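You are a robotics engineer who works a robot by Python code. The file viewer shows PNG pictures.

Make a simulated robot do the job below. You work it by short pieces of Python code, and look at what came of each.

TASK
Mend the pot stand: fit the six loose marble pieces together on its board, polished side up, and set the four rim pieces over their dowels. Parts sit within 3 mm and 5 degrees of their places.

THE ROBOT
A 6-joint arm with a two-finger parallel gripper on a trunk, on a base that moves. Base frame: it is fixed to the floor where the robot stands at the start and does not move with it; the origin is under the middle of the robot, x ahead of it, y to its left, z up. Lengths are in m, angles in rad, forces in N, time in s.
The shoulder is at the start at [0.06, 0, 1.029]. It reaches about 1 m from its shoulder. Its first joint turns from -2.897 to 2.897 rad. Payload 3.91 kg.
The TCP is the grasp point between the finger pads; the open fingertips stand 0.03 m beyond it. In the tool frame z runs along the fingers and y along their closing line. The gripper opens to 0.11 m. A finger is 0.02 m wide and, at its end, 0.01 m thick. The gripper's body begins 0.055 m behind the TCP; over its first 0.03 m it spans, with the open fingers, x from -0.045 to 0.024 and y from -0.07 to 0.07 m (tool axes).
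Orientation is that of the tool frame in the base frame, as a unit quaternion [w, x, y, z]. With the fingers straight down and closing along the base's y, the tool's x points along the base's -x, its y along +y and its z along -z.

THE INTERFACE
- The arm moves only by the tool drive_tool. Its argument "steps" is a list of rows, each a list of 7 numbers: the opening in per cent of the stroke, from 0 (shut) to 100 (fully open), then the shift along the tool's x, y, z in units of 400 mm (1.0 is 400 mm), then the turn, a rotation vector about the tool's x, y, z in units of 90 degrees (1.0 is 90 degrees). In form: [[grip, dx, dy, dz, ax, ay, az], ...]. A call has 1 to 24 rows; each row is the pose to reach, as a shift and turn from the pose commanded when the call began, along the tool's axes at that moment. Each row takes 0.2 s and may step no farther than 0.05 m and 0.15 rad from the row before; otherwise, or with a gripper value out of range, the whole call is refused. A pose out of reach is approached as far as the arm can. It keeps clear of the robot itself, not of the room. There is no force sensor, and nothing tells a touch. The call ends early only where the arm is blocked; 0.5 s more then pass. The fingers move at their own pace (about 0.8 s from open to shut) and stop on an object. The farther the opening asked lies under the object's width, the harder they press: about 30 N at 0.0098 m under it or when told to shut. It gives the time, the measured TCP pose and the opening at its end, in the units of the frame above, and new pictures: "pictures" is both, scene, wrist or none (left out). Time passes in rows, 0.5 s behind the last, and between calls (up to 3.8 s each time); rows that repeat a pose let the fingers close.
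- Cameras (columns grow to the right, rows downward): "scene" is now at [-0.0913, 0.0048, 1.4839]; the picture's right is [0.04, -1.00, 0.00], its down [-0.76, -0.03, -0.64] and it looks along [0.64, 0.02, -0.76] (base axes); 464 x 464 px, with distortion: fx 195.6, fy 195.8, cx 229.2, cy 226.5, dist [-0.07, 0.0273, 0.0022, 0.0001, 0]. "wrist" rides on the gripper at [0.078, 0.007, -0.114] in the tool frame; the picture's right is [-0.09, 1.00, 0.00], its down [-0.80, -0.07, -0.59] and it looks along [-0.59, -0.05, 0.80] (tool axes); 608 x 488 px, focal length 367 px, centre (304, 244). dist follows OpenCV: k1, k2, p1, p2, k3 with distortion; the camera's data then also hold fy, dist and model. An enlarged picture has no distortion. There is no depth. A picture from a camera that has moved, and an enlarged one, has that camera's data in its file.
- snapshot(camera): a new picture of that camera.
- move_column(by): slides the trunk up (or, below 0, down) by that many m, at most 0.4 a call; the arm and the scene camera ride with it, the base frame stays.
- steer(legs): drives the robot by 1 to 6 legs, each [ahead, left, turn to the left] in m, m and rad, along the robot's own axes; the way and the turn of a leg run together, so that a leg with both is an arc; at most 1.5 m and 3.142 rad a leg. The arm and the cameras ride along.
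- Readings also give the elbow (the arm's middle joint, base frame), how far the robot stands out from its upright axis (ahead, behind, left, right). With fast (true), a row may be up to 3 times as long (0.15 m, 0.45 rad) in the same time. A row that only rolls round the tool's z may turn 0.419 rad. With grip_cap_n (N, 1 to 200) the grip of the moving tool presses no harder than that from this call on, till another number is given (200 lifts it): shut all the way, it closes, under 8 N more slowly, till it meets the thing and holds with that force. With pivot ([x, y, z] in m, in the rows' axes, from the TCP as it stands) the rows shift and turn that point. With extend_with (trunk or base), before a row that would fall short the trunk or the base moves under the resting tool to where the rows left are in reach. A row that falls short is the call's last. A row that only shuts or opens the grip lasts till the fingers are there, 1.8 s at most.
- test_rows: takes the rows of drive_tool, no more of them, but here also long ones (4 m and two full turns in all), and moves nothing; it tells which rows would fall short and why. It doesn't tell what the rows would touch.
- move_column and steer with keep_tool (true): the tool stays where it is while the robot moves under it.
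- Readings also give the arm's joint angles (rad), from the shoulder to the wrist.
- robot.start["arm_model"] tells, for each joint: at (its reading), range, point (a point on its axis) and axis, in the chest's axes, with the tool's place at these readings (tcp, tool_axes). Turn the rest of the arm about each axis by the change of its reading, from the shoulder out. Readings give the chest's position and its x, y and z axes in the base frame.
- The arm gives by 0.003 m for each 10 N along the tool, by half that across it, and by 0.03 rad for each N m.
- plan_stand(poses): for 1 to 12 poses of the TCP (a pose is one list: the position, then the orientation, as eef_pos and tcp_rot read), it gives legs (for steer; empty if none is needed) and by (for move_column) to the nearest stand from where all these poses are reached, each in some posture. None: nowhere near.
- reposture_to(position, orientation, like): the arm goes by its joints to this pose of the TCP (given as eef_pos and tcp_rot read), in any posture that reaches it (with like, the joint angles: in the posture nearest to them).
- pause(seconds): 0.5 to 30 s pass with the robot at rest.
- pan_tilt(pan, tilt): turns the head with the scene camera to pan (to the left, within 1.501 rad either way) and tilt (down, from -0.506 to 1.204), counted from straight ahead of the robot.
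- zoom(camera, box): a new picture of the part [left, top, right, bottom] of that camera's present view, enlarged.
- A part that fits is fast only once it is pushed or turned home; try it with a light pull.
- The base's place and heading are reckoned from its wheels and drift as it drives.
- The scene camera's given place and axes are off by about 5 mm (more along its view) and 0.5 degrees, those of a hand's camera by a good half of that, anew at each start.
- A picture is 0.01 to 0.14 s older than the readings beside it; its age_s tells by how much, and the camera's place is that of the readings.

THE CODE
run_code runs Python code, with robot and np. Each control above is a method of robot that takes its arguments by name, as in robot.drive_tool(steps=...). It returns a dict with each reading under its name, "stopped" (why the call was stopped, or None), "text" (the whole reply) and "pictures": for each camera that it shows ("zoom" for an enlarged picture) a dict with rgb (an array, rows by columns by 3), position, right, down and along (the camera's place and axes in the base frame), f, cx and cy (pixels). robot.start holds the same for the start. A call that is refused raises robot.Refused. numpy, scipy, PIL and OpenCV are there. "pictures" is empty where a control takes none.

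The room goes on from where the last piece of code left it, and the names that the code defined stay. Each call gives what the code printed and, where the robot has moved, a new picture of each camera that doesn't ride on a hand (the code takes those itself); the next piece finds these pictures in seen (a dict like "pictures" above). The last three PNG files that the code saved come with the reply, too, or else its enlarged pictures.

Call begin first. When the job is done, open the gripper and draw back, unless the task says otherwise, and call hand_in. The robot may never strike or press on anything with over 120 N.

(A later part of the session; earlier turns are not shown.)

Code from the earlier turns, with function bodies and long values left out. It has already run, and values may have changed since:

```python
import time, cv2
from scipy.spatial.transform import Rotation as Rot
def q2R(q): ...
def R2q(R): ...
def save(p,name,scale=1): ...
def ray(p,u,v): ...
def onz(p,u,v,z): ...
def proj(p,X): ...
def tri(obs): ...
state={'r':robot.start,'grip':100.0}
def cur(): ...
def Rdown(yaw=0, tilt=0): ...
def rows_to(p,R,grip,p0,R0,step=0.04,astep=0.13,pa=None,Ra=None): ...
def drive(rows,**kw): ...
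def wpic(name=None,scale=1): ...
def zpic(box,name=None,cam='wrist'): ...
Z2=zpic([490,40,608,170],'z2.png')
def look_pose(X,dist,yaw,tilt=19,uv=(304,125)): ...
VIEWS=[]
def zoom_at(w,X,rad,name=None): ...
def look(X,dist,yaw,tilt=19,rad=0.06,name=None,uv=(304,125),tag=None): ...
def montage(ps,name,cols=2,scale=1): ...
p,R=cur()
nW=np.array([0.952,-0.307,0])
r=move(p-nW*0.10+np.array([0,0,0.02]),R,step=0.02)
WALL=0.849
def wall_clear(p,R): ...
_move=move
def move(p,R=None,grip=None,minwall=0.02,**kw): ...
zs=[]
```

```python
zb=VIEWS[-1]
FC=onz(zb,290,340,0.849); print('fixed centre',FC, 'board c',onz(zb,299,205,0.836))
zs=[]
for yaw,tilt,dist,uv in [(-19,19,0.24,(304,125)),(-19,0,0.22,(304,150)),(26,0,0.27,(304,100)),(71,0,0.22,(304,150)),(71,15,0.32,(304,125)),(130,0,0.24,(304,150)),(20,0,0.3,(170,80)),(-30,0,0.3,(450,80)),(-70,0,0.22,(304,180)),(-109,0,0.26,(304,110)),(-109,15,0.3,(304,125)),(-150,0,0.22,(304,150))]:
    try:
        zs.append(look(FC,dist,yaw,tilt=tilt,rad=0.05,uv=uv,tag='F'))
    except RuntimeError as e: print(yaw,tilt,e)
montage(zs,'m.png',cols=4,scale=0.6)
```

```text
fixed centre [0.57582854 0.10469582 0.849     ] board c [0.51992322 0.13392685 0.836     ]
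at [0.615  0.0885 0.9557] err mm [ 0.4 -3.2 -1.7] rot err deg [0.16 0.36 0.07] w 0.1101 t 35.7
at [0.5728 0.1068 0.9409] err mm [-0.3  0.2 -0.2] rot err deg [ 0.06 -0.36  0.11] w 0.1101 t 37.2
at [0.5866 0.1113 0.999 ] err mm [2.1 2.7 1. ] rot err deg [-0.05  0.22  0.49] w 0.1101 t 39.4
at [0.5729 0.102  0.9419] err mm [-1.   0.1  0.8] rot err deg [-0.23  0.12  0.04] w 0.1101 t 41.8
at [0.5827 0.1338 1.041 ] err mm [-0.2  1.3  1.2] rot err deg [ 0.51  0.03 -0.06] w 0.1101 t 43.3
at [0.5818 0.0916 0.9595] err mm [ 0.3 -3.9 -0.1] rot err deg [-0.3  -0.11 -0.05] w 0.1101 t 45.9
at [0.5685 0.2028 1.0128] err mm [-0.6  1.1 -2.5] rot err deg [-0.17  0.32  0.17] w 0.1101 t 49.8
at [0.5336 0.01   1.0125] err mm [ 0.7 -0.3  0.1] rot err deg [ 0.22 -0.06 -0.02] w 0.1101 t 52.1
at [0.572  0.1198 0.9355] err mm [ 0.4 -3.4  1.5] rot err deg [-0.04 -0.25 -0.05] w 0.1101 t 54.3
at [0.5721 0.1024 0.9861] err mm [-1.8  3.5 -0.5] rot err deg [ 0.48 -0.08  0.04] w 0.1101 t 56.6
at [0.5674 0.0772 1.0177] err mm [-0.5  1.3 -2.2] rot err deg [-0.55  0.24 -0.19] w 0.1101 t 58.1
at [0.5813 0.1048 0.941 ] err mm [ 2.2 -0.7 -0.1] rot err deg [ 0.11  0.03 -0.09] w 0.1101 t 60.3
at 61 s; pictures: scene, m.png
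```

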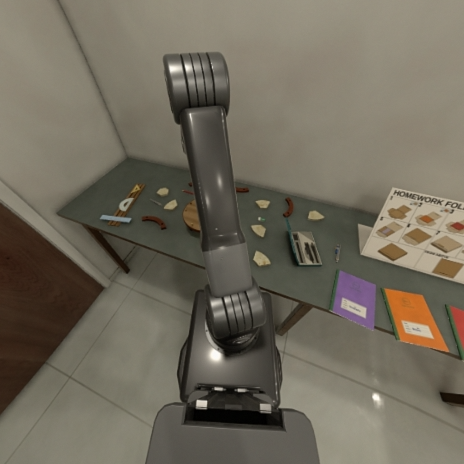

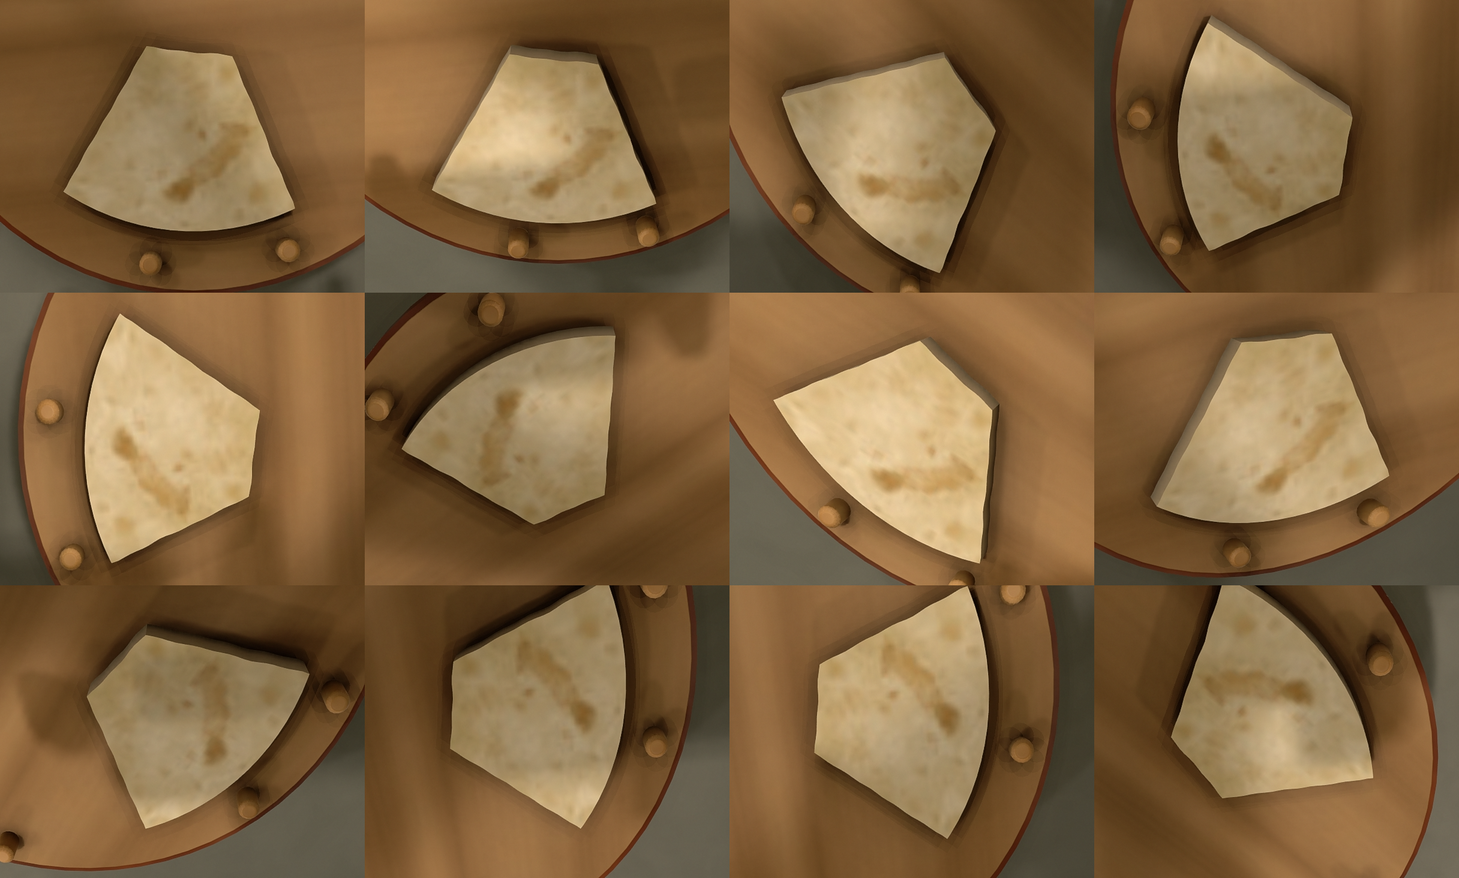

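```python
from scipy.ndimage import map_coordinates, gaussian_filter, gaussian_filter1d
from scipy.optimize import least_squares
CAL=np.zeros(6)   # camera-frame translation, rotation correction
def cam(p,cal=None,extra=None):
    cal=CAL if cal is None else cal
    if extra is not None: cal=cal+extra
    M=np.stack([p['right'],p['down'],p['along']],1)
    U,_,Vt=np.linalg.svd(M); M=U@Vt
    M2=M@Rot.from_rotvec(cal[3:]).as_matrix()
    q=dict(p); q['position']=np.array(p['position'])+M@cal[:3]; q['right'],q['down'],q['along']=M2.T
    return q
def back(p,uv,z):
    uv=np.atleast_2d(uv)
    d=p['along'][None]+((uv[:,:1]-p['cx'])/p['f'])*p['right'][None]+((uv[:,1:]-p['cy'])/p['f'])*p['down'][None]
    return p['position']+d*((z-p['position'][2])/d[:,2:])
def resample(c,n):
    c=np.vstack([c,c[:1]]); s=np.r_[0,np.cumsum(np.linalg.norm(np.diff(c,axis=0),axis=1))]
    t=np.linspace(0,s[-1],n,endpoint=False)
    return np.stack([np.interp(t,s,c[:,i]) for i in range(c.shape[1])],1)
def normals(c,k=2):
    t=np.roll(c,-k,0)-np.roll(c,k,0); t/=np.linalg.norm(t,axis=1)[:,None]
    n=np.stack([t[:,1],-t[:,0]],1)
    if np.mean(np.sum(n*(c-c.mean(0)),1))<0: n=-n
    return n
def lum(p): 
    a=p['rgb'].astype(float); return a[...,1]*0.6+a[...,2]*0.4
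def edge_search(G,uv,n,w,first=True,frac=0.45):
    s=np.arange(-w,w+0.01,0.25)
    P=uv[:,None,:]+s[None,:,None]*n[:,None,:]
    I=map_coordinates(G,[P[...,1],P[...,0]],order=1,mode='nearest')
    g=-gaussian_filter1d(I,3,axis=1,order=1,mode='nearest')*4
    out=np.zeros(len(uv)); st=np.zeros(len(uv))
    for i in range(len(uv)):
        gi=g[i]; mx=gi.max()
        pk=[j for j in range(1,len(s)-1) if gi[j]>=gi[j-1] and gi[j]>gi[j+1] and gi[j]>(frac*mx if first else 0.999*mx)]
        if not pk or mx<=0: continue
        j=pk[0]; d=0.5*(gi[j-1]-gi[j+1])/(gi[j-1]-2*gi[j]+gi[j+1]-1e-12)
        out[i]=s[j]+0.25*d; st[i]=gi[j]
    h,wd=G.shape
    inside=(uv[:,0]>w+1)&(uv[:,0]<wd-w-2)&(uv[:,1]>w+1)&(uv[:,1]<h-w-2)
    return out,st*inside
def poly_contour(p,corners,arc=None,w=8,n=400):
    # corners: pixel polygon (with extra points on the arc); refine along normals
    c=resample(np.array(corners,float),n)
    G=gaussian_filter(lum(p),0.7)
    for ww in (w,4,2.5):
        nn=normals(c); o,st=edge_search(G,c,nn,ww,frac=0.35)
        from scipy.ndimage import median_filter
        o=median_filter(o,5,mode='wrap')
        c=resample(c+nn*o[:,None],n)
    return c
Fv=[v for v in VIEWS if v['tag']=='F']
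k=1/0.6
c0=poly_contour(Fv[0],np.array([(146,46),(233,57),(295,208),(250,225),(195,231),(150,228),(105,213),(64,191)])*k)
im=Fv[0]['rgb'].copy()
for u,v in c0: cv2.circle(im,(int(round(u)),int(round(v))),0,(255,0,0),-1)
save(im,'a.png',1.5)
print([ (round(v['f'],1),v['cx'],v['cy'],v['age_s']) for v in Fv])
```

```text
[(1113.2, 292.9, 616.3, 0.1), (1045.4, 311.0, 523.6, 0.106), (1227.2, 312.2, 747.9, 0.1), (1045.9, 312.0, 515.9, 0.093), (1492.7, 316.0, 751.7, 0.1), (1146.4, 324.5, 531.4, 0.095), (1272.9, 774.1, 815.6, 0.095), (1258.6, -190.9, 817.5, 0.105), (1063.3, 309.1, 458.1, 0.099), (1205.2, 293.5, 664.8, 0.109), (1390.2, 306.7, 705.1, 0.115), (1054.6, 321.0, 520.2, 0.108)]
at 61 s; pictures: a.png
```

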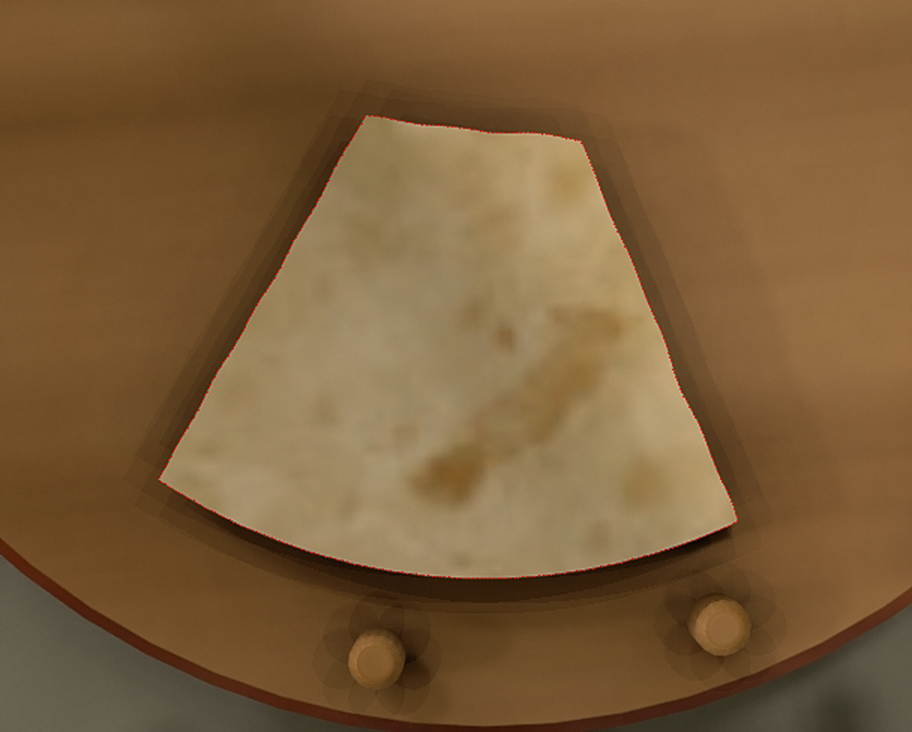

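```python
man=[[(146,46),(233,57),(295,208),(64,191)],
[(511,53),(597,64),(656,203),(432,191)],
[(942,59),(995,131),(940,272),(782,97)],
[(1352,118),(1339,194),(1210,250),(1208,24)],
[(260,411),(249,496),(112,562),(120,314)],
[(604,494),(534,523),(403,449),(615,335)],
[(921,341),(992,408),(980,563),(774,400)],
[(1241,342),(1332,333),(1389,476),(1158,506)],
[(87,697),(146,634),(309,674),(146,828)],
[(451,748),(454,661),(606,581),(581,828)],
[(815,752),(819,665),(968,585),(947,838)],
[(1223,797),(1172,737),(1228,576),(1373,777)]]
def applyH(H,c): 
    q=np.c_[c,np.ones(len(c))]@H.T; return q[:,:2]/q[:,2:]
ref4=np.array(man[0])/0.6
Hs=[];ims=[]
for i,v in enumerate(Fv):
    m=np.array(man[i])/0.6-np.array([(i%4)*608,(i//4)*488])
    H=cv2.getPerspectiveTransform(ref4.astype('f4'),m.astype('f4'))
    G=gaussian_filter(lum(v),0.7)
    for w in (5,4,3,3):
        c=applyH(H,c0); nn=normals(c); o,st=edge_search(G,c,nn,w,frac=0.35); ok=st>2
        tgt=c+nn*o[:,None]
        def f(x):
            H2=cv2.getPerspectiveTransform(ref4.astype('f4'),(applyH(H,ref4)+x.reshape(4,2)).astype('f4'))
            return np.sum((applyH(H2,c0)-tgt)*nn,1)[ok]
        s=least_squares(f,np.zeros(8)+0.1,loss='soft_l1',f_scale=0.3,diff_step=None,jac=lambda x:np.stack([(f(x+0.2*e)-f(x-0.2*e))/0.4 for e in np.eye(8)],1))
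        H=cv2.getPerspectiveTransform(ref4.astype('f4'),(applyH(H,ref4)+s.x.reshape(4,2)).astype('f4'))
    Hs.append(H); print(i,ok.sum(),np.std(s.fun).round(2),np.median(abs(s.fun)).round(2))
obs=[applyH(H,ref4) for H in Hs]
def res(x):
    cal=x[:6]; z=x[6]; P=np.c_[x[7:15].reshape(4,2),np.full(4,z)]
    out=[]
    for i,v in enumerate(Fv):
        e=x[15+6*i:21+6*i]
        out.append((proj(cam(v,cal,e),P)-obs[i]).ravel()/0.3)
        out.append(e[:3]/0.0005); out.append(e[3:]/0.002)
    out.append(cal[:3]/0.004); out.append(cal[3:]/0.007)
    return np.concatenate(out)
x0=np.r_[np.zeros(6),0.849,back(Fv[0],ref4,0.849)[:,:2].ravel(),np.zeros(6*len(Fv))]
s=least_squares(res,x0,x_scale=0.001)
print('cost',s.cost,'cal',s.x[:3]*1000,np.degrees(s.x[3:6]),'z',s.x[6])
print(np.sqrt(np.diag(np.linalg.inv(s.jac.T@s.jac)))[:9]*1000)
E=s.x[15:].reshape(-1,6); print((E[:,:3]*1000).round(2)); print(np.degrees(E[:,3:]).round(2))
for i,v in enumerate(Fv):
    print(i,((back(cam(v,s.x[:6]),obs[i],s.x[6])[:,:2]-s.x[7:15].reshape(4,2)).mean(0)*1000).round(2))
```

```text
0 400 0.05 0.01
1 400 0.24 0.06
2 400 0.1 0.05
3 400 0.13 0.05
4 400 0.07 0.04
5 400 0.08 0.05
6 400 0.11 0.06
7 400 0.09 0.05
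8 400 0.09 0.05
9 388 0.08 0.05
10 395 0.07 0.05
11 383 0.12 0.06
cost 17.634416989523384 cal [ 3.06482934  2.72575592 -2.16046609] [0.11785754 0.10117892 0.11459838] z 0.8508243700512162
[0.4195551  1.00135202 1.46079584 1.40581692 2.4366173  3.29905277
 1.60479588 0.22001391 0.23171177]
[[ 0.06  0.08 -0.06]
 [ 0.04 -0.2  -0.64]
 [ 0.44  0.02 -0.48]
 [ 0.48  0.47 -0.59]
 [-0.07 -0.14  0.35]
 [-0.76 -0.33 -0.63]
 [-0.01  0.02  0.6 ]
 [-0.02  0.1   0.26]
 [-0.18 -0.44  0.34]
 [ 0.17  0.64  0.52]
 [ 0.15  0.17 -0.18]
 [-0.24 -0.36  0.48]]
[[-0.01  0.02  0.  ]
 [ 0.05  0.01 -0.01]
 [ 0.04  0.07  0.09]
 [-0.08  0.08  0.04]
 [ 0.02  0.   -0.04]
 [ 0.09 -0.16 -0.05]
 [-0.02  0.05 -0.04]
 [-0.03 -0.04  0.05]
 [ 0.09 -0.02 -0.06]
 [-0.16  0.03  0.  ]
 [-0.03  0.03  0.03]
 [ 0.05 -0.05 -0.02]]
0 [-0.15 -0.09]
1 [ 0.5 -0.3]
2 [ 0.68 -0.71]
3 [ 0.46 -0.96]
4 [-0.06  0.17]
5 [-1.77 -0.12]
6 [-0.36 -0.39]
7 [-0.29  0.38]
8 [ 0.47 -0.66]
9 [0.39 1.58]
10 [-0.22  0.35]
11 [-0.25 -0.56]
at 61 s; pictures: none, as the robot has not moved
```

```python
CAL=s.x[:6].copy(); ZM=s.x[6]; FCOR=s.x[7:15].reshape(4,2).copy(); E0=E.copy()
V={v['tag']:v for v in VIEWS if v['tag']!='F'}
def off(pts,dx,dy): return np.array(pts,float)-[dx,dy]
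# order: innerA, innerB, outerB, (arc), outerA
pc=dict(
R1=off([(288,30),(418,107),(433,298),(370,301),(300,289),(230,262),(170,218),(122,166)],0,0),
R2=off([(915,382),(796,325),(769,113),(840,114),(910,133),(980,171),(1035,221),(1077,279)],608,0),
R3=off([(203,599),(320,551),(481,688),(440,735),(385,779),(325,808),(262,823),(198,827)],0,488),
R4=off([(462,281),(356,358),(161,264),(200,198),(255,141),(320,98),(395,72),(470,65)],0,0),
L1=off([(750,262),(756,102),(945,30),(960,100),(962,175),(950,250),(923,322),(885,380)],608,0),
hex=off([(311,63),(446,141),(414,285),(305,333),(208,278),(189,141)],0,0))
CPX={};ims=[]
for n in pc:
    CPX[n]=poly_contour(V[n],pc[n],w=6)
    im=V[n]['rgb'].copy()
    for u,v in CPX[n]: cv2.circle(im,(int(round(u)),int(round(v))),0,(255,0,0),-1)
    ims.append(im)
montage(ims,'a.png',cols=3)
def fitcircle(P):
    A=np.c_[2*P,np.ones(len(P))]; b=(P**2).sum(1); x=np.linalg.lstsq(A,b,rcond=None)[0]
    return x[:2],np.sqrt(x[2]+x[0]**2+x[1]**2)
def split(c,cor):
    idx=[int(np.argmin(np.linalg.norm(c-q,axis=1))) for q in cor]
    segs=[]
    for a,b in zip(idx,idx[1:]+idx[:1]):
        segs.append(np.arange(a,b+1 if b>a else b+1+len(c))%len(c))
    return idx,segs
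SEG={}
def describe(n,P,idx,segs):
    C=P[idx]; L=[np.linalg.norm(C[(i+1)%len(C)]-C[i])*1000 for i in range(len(C))]
    ang=[]
    for i in range(len(C)):
        a=C[i-1]-C[i]; b=C[(i+1)%len(C)]-C[i]; ang.append(np.degrees(np.arccos(a@b/np.linalg.norm(a)/np.linalg.norm(b))))
    area=0.5*np.sum(P[:,0]*np.roll(P[:,1],-1)-P[:,1]*np.roll(P[:,0],-1))
    print(n,'L',np.round(L,1),'ang',np.round(ang,1),'area',round(area*1e6),'c',P.mean(0).round(4),end=' ')
    if len(C)==4: cc,rr=fitcircle(P[segs[2][4:-4]]); print('R',round(rr*1000,1),cc.round(4),end='')
    print()
SEG['F']=split(c0,ref4); CPX['F']=c0; V['F']=Fv[0]
describe('F',back(cam(Fv[0],extra=E0[0]),c0,ZM)[:,:2],*SEG['F'])
for n in pc:
    cor=pc[n] if n=='hex' else pc[n][[0,1,2,7]]
    SEG[n]=split(CPX[n],cor)
    describe(n,back(cam(V[n]),CPX[n],0.774)[:,:2],*SEG[n])
```

```text
F L [28.7 53.7 81.4 54.9] ang [115.8 122.2  60.6  61.3] area -3215 c [0.5805 0.1066] R 83.8 [0.5299 0.1335]
R1 L [35.1 44.4 82.7 50.3] ang [114.9 125.6  61.   58.5] area -3053 c [ 0.3366 -0.1131] R 83.3 [ 0.2956 -0.0708]
R2 L [33.1 49.7 84.4 47.1] ang [123.3 120.6  57.   59. ] area -3087 c [ 0.4913 -0.1112] R 83.3 [ 0.5294 -0.1573]
R3 L [30.1 49.6 77.6 53.7] ang [112.8 122.   63.5  61.8] area -2996 c [ 0.6712 -0.1424] R 82.9 [ 0.6136 -0.1442]
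R4 L [32.9 54.7 86.6 49.6] ang [125.1 117.   57.5  60.4] area -3409 c [ 0.5992 -0.4008] R 83.8 [ 0.6576 -0.3945]
L1 L [36.1 47.5 81.2 44.1] ang [125.7 113.5  61.   59.7] area -2960 c [0.6362 0.3385] R 83.2 [0.6035 0.2883]
hex L [36.1 35.2 29.5 28.6 32.9 33.2] ang [121.9 108.6 123.9 125.1 126.2 114.3] area -2778 c [0.7412 0.4121]
at 61 s; pictures: a.png
```

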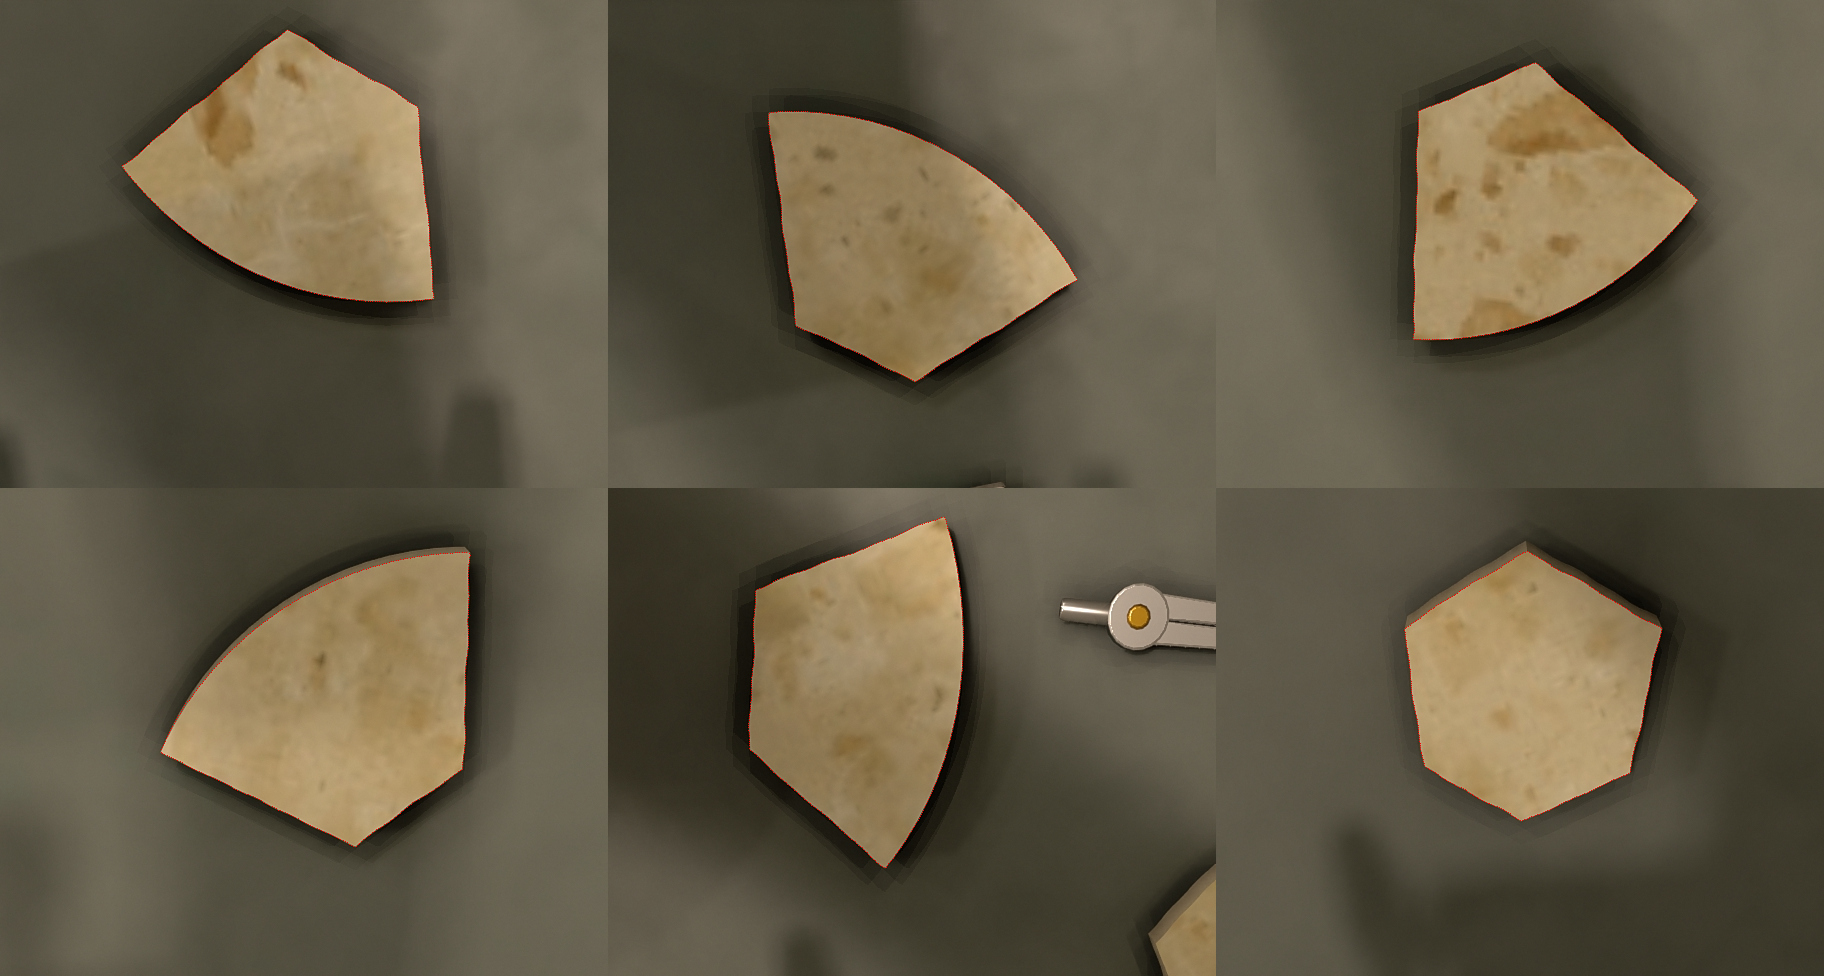

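```python
from scipy.spatial import cKDTree
def R2d(a): return np.array([[np.cos(a),-np.sin(a)],[np.sin(a),np.cos(a)]])
def T2(t,P): return P@R2d(t[2]).T+t[:2]
def rigid(A,B):
    a=A-A.mean(0); b=B-B.mean(0); th=np.arctan2(np.sum(a[:,0]*b[:,1]-a[:,1]*b[:,0]),np.sum(a*b))
    return np.r_[B.mean(0)-R2d(th)@A.mean(0),th]
order=['F','R3','R1','L1','R2','R4']; hexedge=dict(L1=0,R1=1,R3=2,F=3,R4=4,R2=5)
PF=back(cam(Fv[0],extra=E0[0]),c0,ZM)[:,:2]
names=['hex']+order[1:]
def shape(n,z): 
    P=back(cam(V[n]),CPX[n],z)[:,:2]; return P-P.mean(0)
sh={n:shape(n,0.774) for n in names}
T={}
hi=SEG['hex'][0]; fi=SEG['F'][0]
T['hex']=rigid(sh['hex'][[hi[4],hi[3]]],PF[[fi[0],fi[1]]])
for n in order[1:]:
    e=hexedge[n]; ii=SEG[n][0]
    T[n]=rigid(sh[n][[ii[0],ii[1]]],T2(T['hex'],sh['hex'][[hi[(e+1)%6],hi[e]]]))
pairs=[(a,1,b,3) for a,b in zip(order,order[1:]+order[:1])]+[(a,0,'hex',hexedge[a]) for a in order]
def sdist(P,Q,segQ):
    nq=normals(Q); t=cKDTree(Q[segQ]); _,j=t.query(P); j=segQ[j]
    return np.sum((P-Q[j])*nq[j],1)
def build(x):
    W={'F':PF}
    for i,n in enumerate(names): W[n]=T2(x[4*i:4*i+3],shape(n,x[4*i+3]))
    return W
def resA(x):
    W=build(x); g,cx,cy,Rr=x[24:28]; out=[]
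    for a,ea,b,eb in pairs:
        out.append((sdist(W[a][SEG[a][1][ea][4:-4]],W[b],SEG[b][1][eb])-g)/0.0001)
    for a in order: out.append((np.linalg.norm(W[a][SEG[a][1][2][4:-4]]-[cx,cy],axis=1)-Rr)/0.0001)
    # vertices meet
    for a,b in zip(order,order[1:]+order[:1]):
        d=W[a][SEG[a][0][1]]-W[b][SEG[b][0][0]]; t=W[a][SEG[a][0][2]]-W[a][SEG[a][0][1]]; out.append([d@t/np.linalg.norm(t)/0.0003])
    zz=x[3:24:4]; out.append((zz-zz.mean())/0.0003)
    return np.concatenate(out)
x0=np.r_[np.concatenate([np.r_[T[n],0.774] for n in names]),0.0005,0.53,0.1335,0.084]
sA=least_squares(resA,x0,x_scale=[0.001,0.001,0.02,0.001]*6+[0.001]*4,loss='soft_l1')
print('z',sA.x[3:24:4].round(4),'gap,c,R',sA.x[24:],'rms',np.std(sA.fun))
ASM=build(sA.x); CB=sA.x[25:27].copy(); RM=sA.x[27]
for a,ea,b,eb in pairs:
    d=sdist(ASM[a][SEG[a][1][ea][4:-4]],ASM[b],SEG[b][1][eb])*1000; print(a,b,d.mean().round(2),d.std().round(2))
# textured picture
S=4000; N=900
gx,gy=np.meshgrid(np.arange(N),np.arange(N)); Wg=np.stack([CB[0]-(gy.ravel()-N/2)/S,CB[1]-(gx.ravel()-N/2)/S],1)
def topx(P): return np.stack([N/2-(P[:,1]-CB[1])*S,N/2-(P[:,0]-CB[0])*S],1)
img=np.zeros((N,N,3),np.uint8)
for n in ['F']+names:
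    H,_=cv2.findHomography(CPX[n],topx(ASM[n])); wi=cv2.warpPerspective(V[n]['rgb'],H,(N,N))
    m=np.zeros((N,N),np.uint8); cv2.fillPoly(m,[topx(ASM[n]).round().astype(np.int32)],1); img[m>0]=wi[m>0]
    cv2.putText(img,n,tuple(topx(ASM[n]).mean(0).astype(int).tolist()),0,0.7,(0,0,255),2)
save(img,'a.png')
```

```text
z [0.7719 0.7721 0.7736 0.7727 0.7728 0.7722] gap,c,R [0.00064515 0.53001602 0.13343319 0.08367756] rms 0.3280446100157227
F R3 0.64 0.04
R3 R1 0.64 0.02
R1 L1 0.64 0.03
L1 R2 0.64 0.03
R2 R4 0.65 0.02
R4 F 0.65 0.06
F hex 0.64 0.02
R3 hex 0.65 0.03
R1 hex 0.64 0.02
L1 hex 0.65 0.02
R2 hex 0.65 0.03
R4 hex 0.65 0.04
at 61 s; pictures: a.png
```

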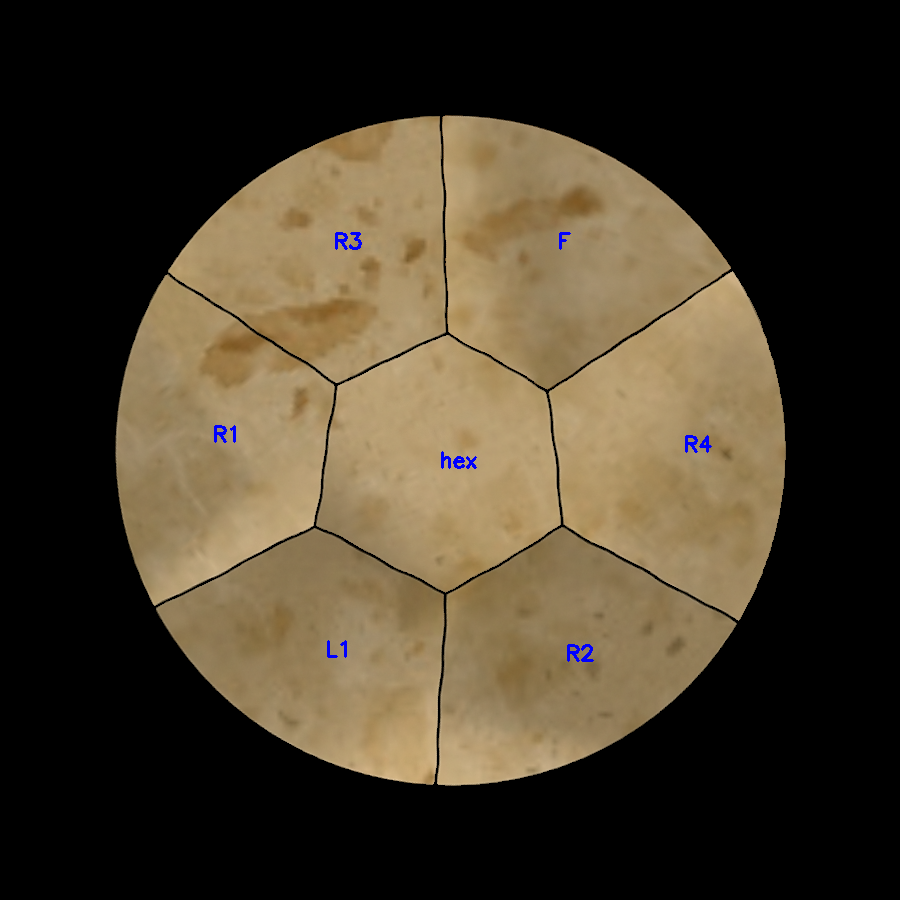

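```python
def shot(k=3,rows=2,name=None,cols=None):
    w=wpic(); W=608*k; Hh=488*rows
    out=np.zeros((Hh,W,3),np.uint8); f=366.7*k; cx=304*k; cy=244*k
    tiles=[]
    for j in range(rows):
        for i in (range(k) if cols is None else cols):
            z=zpic([608/k*i,488/k*j,608/k*(i+1),488/k*(j+1)])
            tiles.append((z['f'],z['cx'],z['cy']))
            sc_=f/z['f']
            M=np.array([[sc_,0,cx-sc_*z['cx']],[0,sc_,cy-sc_*z['cy']]])
            t=cv2.warpAffine(z['rgb'],M,(W,Hh),flags=cv2.INTER_LINEAR,borderMode=cv2.BORDER_REPLICATE)
            out[488*j:488*(j+1),608*i:608*(i+1)]=t[488*j:488*(j+1),608*i:608*(i+1)]
    p=dict(w); p.update(rgb=out,f=f,cx=cx,cy=cy,tiles=tiles,tcp=cur()[0],Rt=cur()[1],width=state['r']['gripper_width'])
    if name: save(p,name)
    return p
p,R=look_pose([*CB,0.845],0.36,-19,tilt=15,uv=(304,140))
move([0.56,0.11,1.0],Rdown(-80,0))
move(p,R); state['r']=robot.pause(seconds=0.5)
t=time.time(); B1=shot(name='a.png'); print(time.time()-t,B1['tiles'])
```

```text
at [0.5601 0.1107 1.0016] err mm [0.1 0.7 1.6] rot err deg [ 0.16  0.01 -0.18] w 0.1101 t 63.3
at [0.5433 0.1343 1.0762] err mm [-0.4  0.7  1.5] rot err deg [-0.14  0.17  0.1 ] w 0.1101 t 65.6
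4.6579132080078125 [(1100.0, 911.8, 731.9), (1100.0, 304.0, 731.9), (1100.0, -303.8, 731.9), (1100.1, 911.9, 244.0), (1100.6, 304.0, 244.0), (1100.1, -303.9, 244.0)]
at 66 s; pictures: scene, a.png
```

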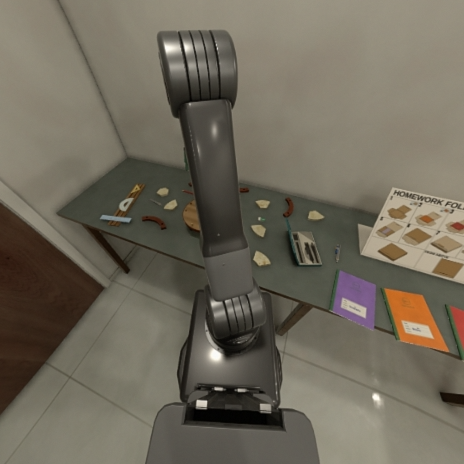

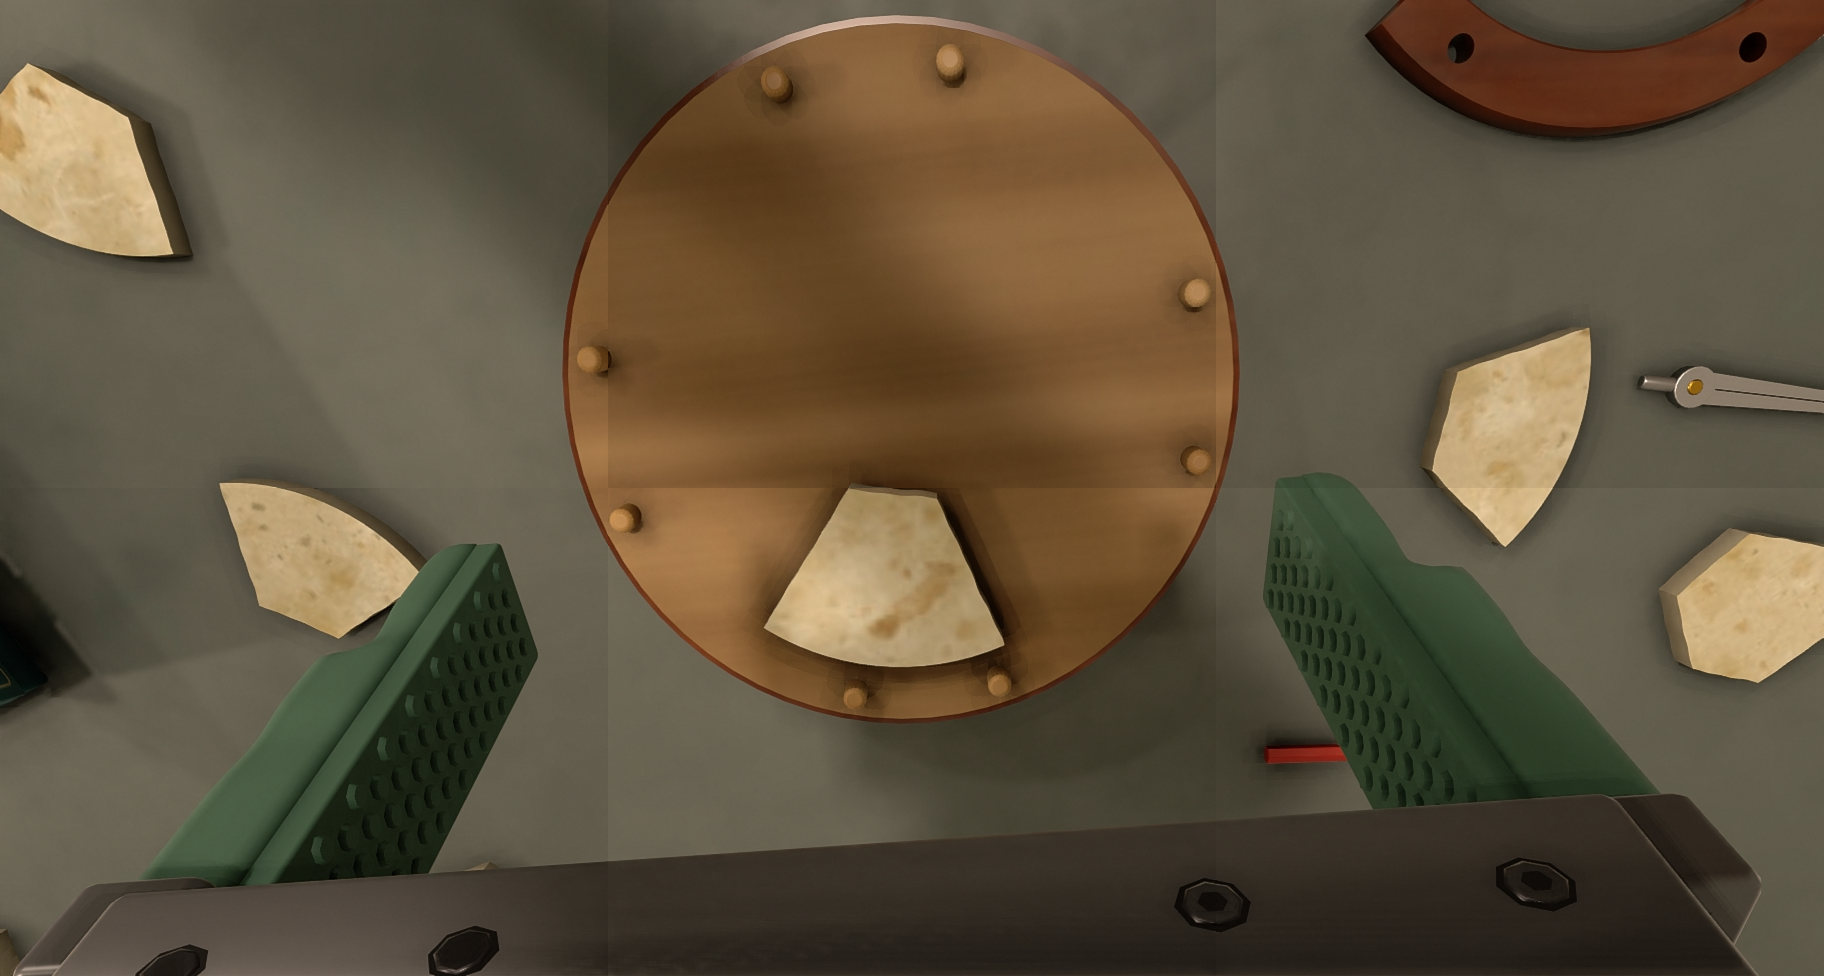

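```python
cts=[];crs=[]
for v in VIEWS:
    cts.append(v['R'].T@(v['position']-v['tcp'])); crs.append(v['R'].T@np.stack([v['right'],v['down'],v['along']],1))
cts=np.array(cts); print(cts.mean(0),cts.std(0)); CT=cts.mean(0); CR=Rot.from_matrix(np.array(crs)).mean().as_matrix()
print(np.degrees(Rot.from_matrix(np.array([CR.T@c for c in crs])).as_rotvec()).std(0))
def toolcam(p):
    q=dict(p); q['position']=CT; q['right'],q['down'],q['along']=CR.T; return cam(q)
tc=toolcam(B1); print('cam in tool',tc['position'])
for (u,v),ys in [((499,545),-1),((538,656),-1),((1277,479),1),((1263,600),1)]:
    o,d=ray(tc,u,v); print('z=.03',(o+d*(0.03-o[2])/d[2]).round(4),' y=.055',(o+d*(ys*0.055-o[1])/d[1]).round(4))
def track(p,model,t0,z0,ws=(10,5,3,2.5),fitz=True,mask=None,G=None,minst=2,frac=0.4,z_sigma=None):
    # model: Nx2 contour ; returns x,y,theta,z in the frame in which p is given
    G=gaussian_filter(lum(p),0.7) if G is None else G
    x=np.r_[t0,z0].astype(float); mc=model.mean(0)
    def P(x): return np.c_[(model-mc)@R2d(x[2]).T+x[:2],np.full(len(model),x[3])]
    x[:2]=T2(np.array(t0,float),mc[None])[0]
    for w in ws:
        c=proj(p,P(x)); nn=normals(c); o,st=edge_search(G,c,nn,w,frac=frac); ok=st>minst
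        if mask is not None: ok&=(mask(c) if callable(mask) else mask)
        tgt=c+nn*o[:,None]
        def f(y):
            r=np.sum((proj(p,P(y))-tgt)*nn,1)[ok]
            return np.r_[r,(y[3]-z0)/(z_sigma or (1 if fitz and w<=5 else 1e-6))]
        s=least_squares(f,x,x_scale=[1e-3,1e-3,0.02,1e-3],loss='cauchy',f_scale=max(0.3,w/6)); x=s.x
    t=np.r_[x[:2]-R2d(x[2])@mc,x[2]]
    inl=np.mean(abs(s.fun[:-1])<0.6)*ok.mean()
    return t,x[3],inl,proj(p,P(x))
def shift_cam(p,t,dz):
    # the view saw the world moved by t (2d) and dz: undo it
    q=dict(p); Ri=np.eye(3); Ri[:2,:2]=R2d(-t[2])
    q['position']=Ri@(p['position']-np.r_[t[:2],dz])
    for k in('right','down','along'): q[k]=Ri@p[k]
    return q
def localize(p,model=None,z=None,**kw):
    model=ASM['F'] if model is None else model; z=ZM if z is None else z
    c=cam(p); t,zz,inl,_=track(c,model,[0,0,0],z,**kw)
    print('loc: shift mm',((T2(t,model.mean(0)[None])[0]-model.mean(0))*1000).round(2),'deg',np.degrees(t[2]).round(2),'dz',round((zz-z)*1000,2),'inl',round(inl,2))
    return shift_cam(c,t,zz-z)
B1c=localize(B1)
dow=np.array([(774,80),(949,59),(1197,292),(1198,461),(999,684),(855,698),(622,518),(590,359)],float)
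for z in(0.848,0.852):
    D=back(B1c,dow,z)[:,:2]; print(z,fitcircle(D),(np.linalg.norm(D-CB,axis=1)*1000).round(1),np.degrees(np.arctan2(*(D-CB).T[::-1])).round(1))
# thickness from R1 corner
def vert_len(p,top,bot,z):
    X=back(p,np.array(top,float),z)[0]; o,d=ray(p,*bot); t=((X-o)[:2]@d[:2])/(d[:2]@d[:2]); return z-(o+d*t)[2]
print('thick',vert_len(B1c,(173,253),(192,256),0.7725),vert_len(B1c,(131,118),(151,124),0.7725))
```

```text
[ 0.07818372  0.00708406 -0.11378926] [0.00084488 0.00092795 0.0010792 ]
[0.06409693 0.05960653 0.0767836 ]
cam in tool [ 0.07700776  0.01005642 -0.11714675]
z=.03 [ 0.0088 -0.0568  0.03  ]  y=.055 [ 0.0106 -0.055   0.0261]
z=.03 [-0.0106 -0.0567  0.03  ]  y=.055 [-0.0085 -0.055   0.0263]
z=.03 [0.0089 0.0565 0.03  ]  y=.055 [0.011  0.055  0.0254]
z=.03 [-0.0108  0.0564  0.03  ]  y=.055 [-0.0081  0.055   0.0255]
loc: shift mm [ 0.48 -0.99] deg 0.01 dz 0.15 inl 0.99
0.848 (array([0.52992519, 0.13342113]), np.float64(0.0971060448434731)) [97.4 97.2 97.1 96.9 97.  97.4 96.8 97.1] [ 177.   147.1   86.9   56.9   -3.2  -33.   -93.4 -123.1]
0.852 (array([0.52965563, 0.13369076]), np.float64(0.0960258349316306)) [96.6 96.5 96.2 95.9 95.7 95.9 95.5 95.9] [ 176.8  147.    87.1   57.1   -3.   -33.   -93.6 -123.4]
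thick 0.010898289248820747 0.010589678105424438
at 66 s; pictures: none, as the robot has not moved
```

```python
def grip(g,n=1,**kw):
    r=drive([[float(g),0,0,0,0,0,0]]*n,**kw); return r
FZ=[]
tcw=toolcam(wpic())
for g in(100,60,20):
    r=grip(g); state['r']=robot.pause(seconds=0.5); w=state['r']['gripper_width']; print(g,w)
    for sgn in(-1,1):
        uv=proj(tcw,np.array([0,sgn*w/2,0.028]))[0]
        z=zpic([uv[0]-50.67,uv[1]-40.67,uv[0]+50.67,uv[1]+40.67]); z['wd']=w; z['sgn']=sgn; FZ.append(z)
montage([FZ[i] for i in(0,2,4,1,3,5)],'a.png',cols=3)
```

```text
100 0.1101
60 0.0655
20 0.0226
at 70 s; pictures: scene, a.png
```

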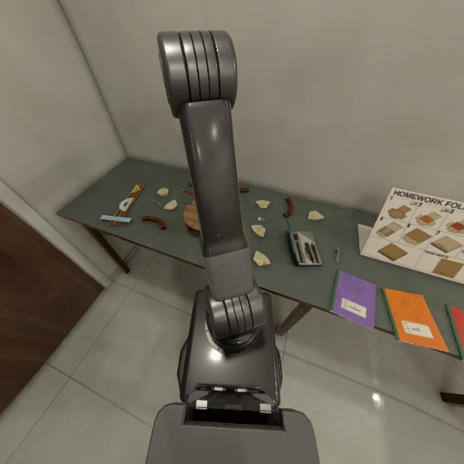

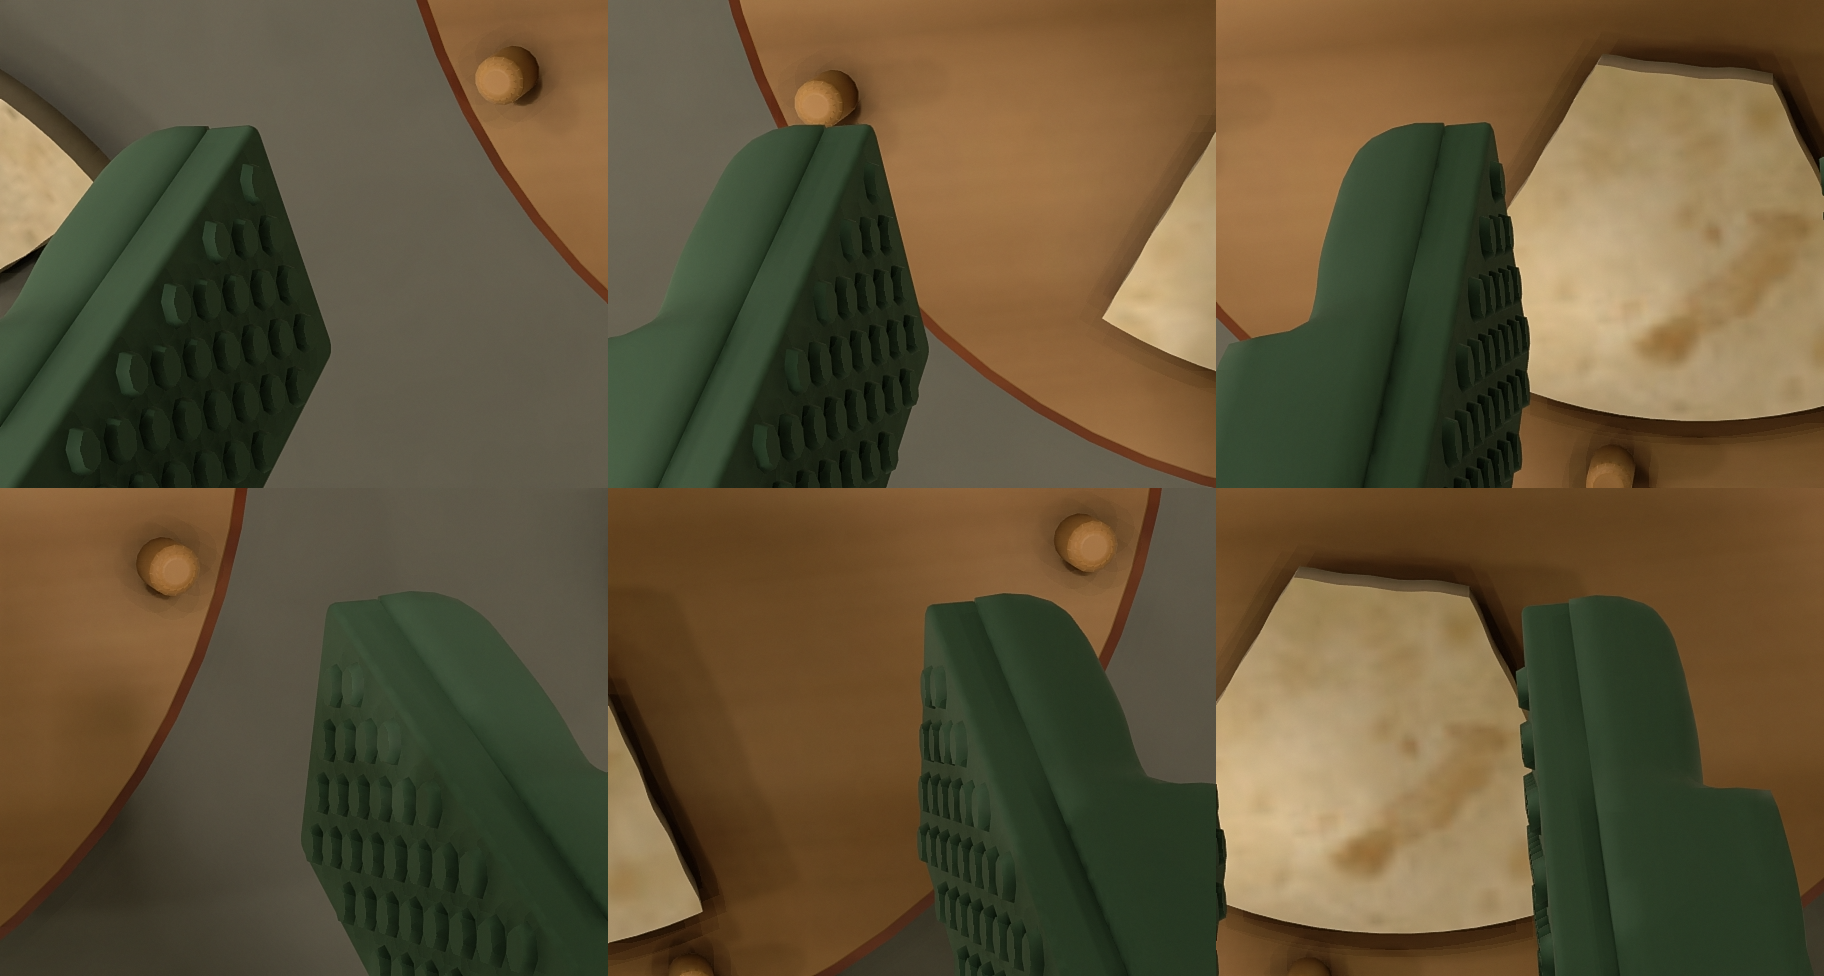

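```python
# notch between pad and finger (camera side), and the pad's inner corner
notch={0:(209,127),2:(824-608,125),4:(1443-1216,124),1:(379,598-488),3:(975-608,599-488),5:(1569-1216,601-488)}
corner={0:(256,126),2:(871-608,124.5),4:(1491-1216,122.5),1:(329,603-488),3:(927-608,605-488),5:(1523-1216,606-488)}
for F_ in(notch,corner):
    def f(x):
        out=[]
        for i,uv in F_.items():
            z=FZ[i]; P=np.array([x[0],x[1]+z['sgn']*(z['wd']/2+x[2]),x[3]])
            out.append(proj(toolcam(z),P)[0]-uv)
        return np.concatenate(out)
    s=least_squares(f,[0.01,0,0.001,0.03],x_scale=1e-3); print((s.x*1000).round(2),s.fun.round(1))
```

```text
[10.05  0.03  4.16 28.08] [-1.3  0.7  1.4  1.   0.   0.2 -0.2 -1.3 -1.2 -0.2  1.3 -0.3]
[ 9.76  0.05  0.82 28.34] [-1.  -0.2  1.7 -0.3 -0.7 -0.1  0.4 -0.  -1.1 -0.   0.8  0.7]
at 70 s; pictures: none, as the robot has not moved
```

```python
TIP=0.0285
r=robot.pan_tilt(pan=0.9,tilt=1.2); state['r']=r
save(r['pictures']['scene'],'a.png',2)
# oblique zoom measurements from earlier picture Z2
print('thick',vert_len(cam(Z2),(303,325),(277,324),ZM))
```

```text
thick 0.010708556085510024
at 71 s; pictures: scene, a.png
```

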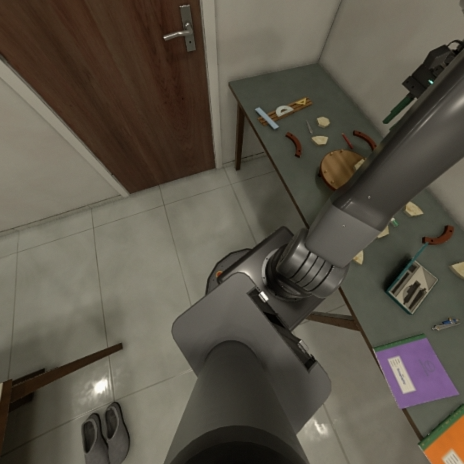

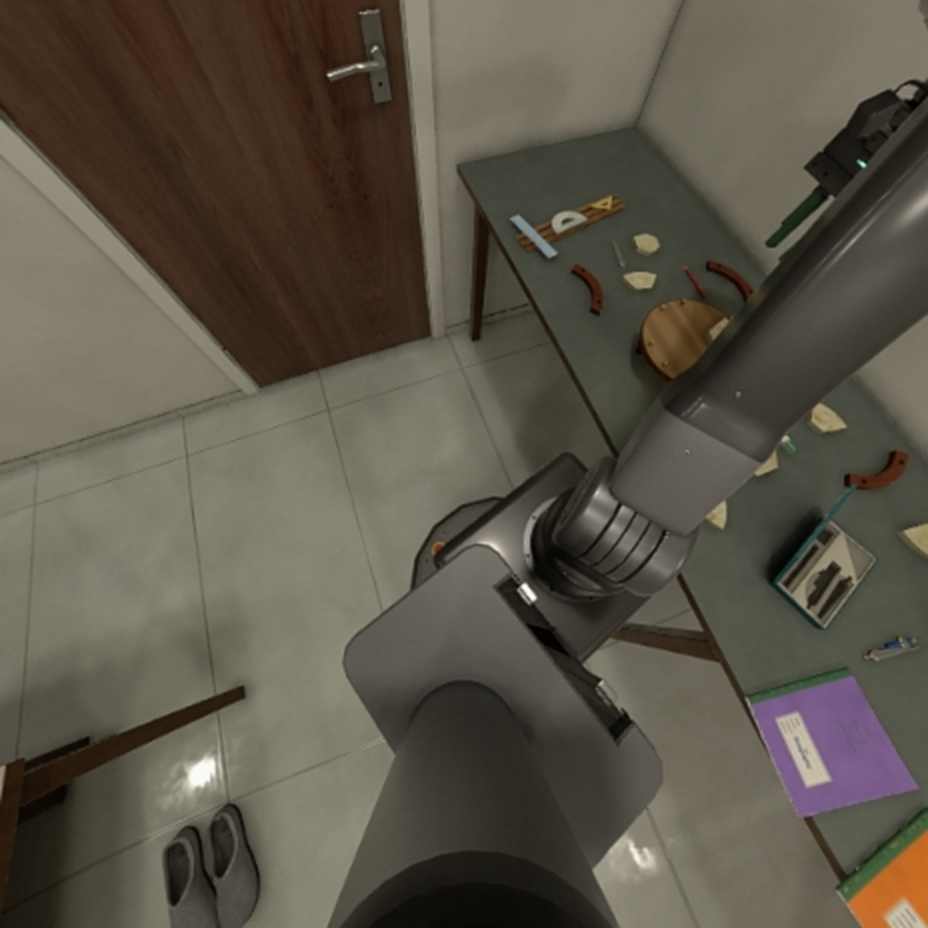

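```python
robot.pan_tilt(pan=0.0,tilt=0.9)
r=robot.steer(legs=[[0.045,0.15,0]]); state['r']=r; print(r['text'])
# track the commanded pose
state['cmd']=cur()
def drive(rows,gain=0.3,**kw):
    pc,Rc=state['cmd']
    r=robot.drive_tool(steps=rows,**kw); state['r']=r; state['grip']=rows[-1][0]
    pm,Rm=cur()
    if r['stopped']:
        print('STOPPED:',r['stopped']); state['cmd']=(pm,Rm); return r
    l=np.array(rows[-1]); pn=pc+Rc@l[1:4]*0.4; Rn=Rc@Rot.from_rotvec(l[4:]*np.pi/2).as_matrix()
    state['dev']=(pm-pn,Rot.from_matrix(Rm@Rn.T).as_rotvec())
    state['cmd']=(pn+gain*(pm-pn),Rot.from_rotvec(gain*state['dev'][1]).as_matrix()@Rn)
    return r
def _move(p,R,grip=None,step=0.04,astep=0.13,verbose=True,**kw):
    grip=state['grip'] if grip is None else grip
    for k in range(8):
        p0,R0=state['cmd']
        rows=rows_to(p,R,grip,p0,R0,step,astep)
        n=len(rows); m=min(n,24)
        while m>1 and np.linalg.norm(rows[m-1][4:])>1.6: m-=1
        r=drive(rows[:m],**kw)
        if r['stopped'] or m==n: break
    p1,R1=cur()
    if verbose: print('at',p1.round(4),'err mm',((p1-p)*1000).round(1),'rot',np.degrees(Rot.from_matrix(R1@R.T).as_rotvec()).round(2),'w',r['gripper_width'],'j',r['joint angles'],'t',r['clock'])
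    return r
def rest(s=0.5): state['r']=robot.pause(seconds=s); return state['r']
p,R=look_pose([*CB,0.845],0.33,-19,tilt=10,uv=(304,140))
move(p,R,grip=100); rest()
B2=shot(name='a.png')
t,zz,inl,_=track(cam(B2),ASM['F'],[0,0,0],ZM,ws=(25,12,5,3,2.5))
print((T2(t,ASM['F'].mean(0)[None])[0]-ASM['F'].mean(0))*1000,np.degrees(t[2]),zz,inl)
```

```text
clock: 74.5
eef_pos: [0.5884, 0.283, 1.0754]
tcp_rot: [-0.132, 0.165, 0.977, 0.019]
gripper_width: 0.0226
joint angles: [-0.33, 0.607, 0.0, 1.182, 0.159, 1.566, 0.646]
elbow: [0.2963, 0.2145, 1.4113]
trunk travel left (down, up): [-0.444, 0.096]
robot x, y, heading: [0.0399, 0.1496, 0.004]
stands out: [0.65, 0.28, 0.28, 0.28]
chest position: [0.0453, 0.1495, 1.028]
chest axes: [[1.0, 0.0014, -0.0013], [-0.0014, 1.0, -0.0007], [0.0013, 0.0007, 1.0]]
head pan, tilt: [0.002, 0.899]
at [0.5254 0.1386 1.0445] err mm [-2.7  1.1  0.9] rot [ 0.16 -0.02 -0.32] w 0.1096 j [-0.089, 0.449, 0.0, 1.527, 0.077, 1.323, 0.401] t 76.5
[-1.16220253 -2.37608319] -0.04582403375457435 0.8513925952935665 0.91
at 77 s; pictures: scene, a.png
```

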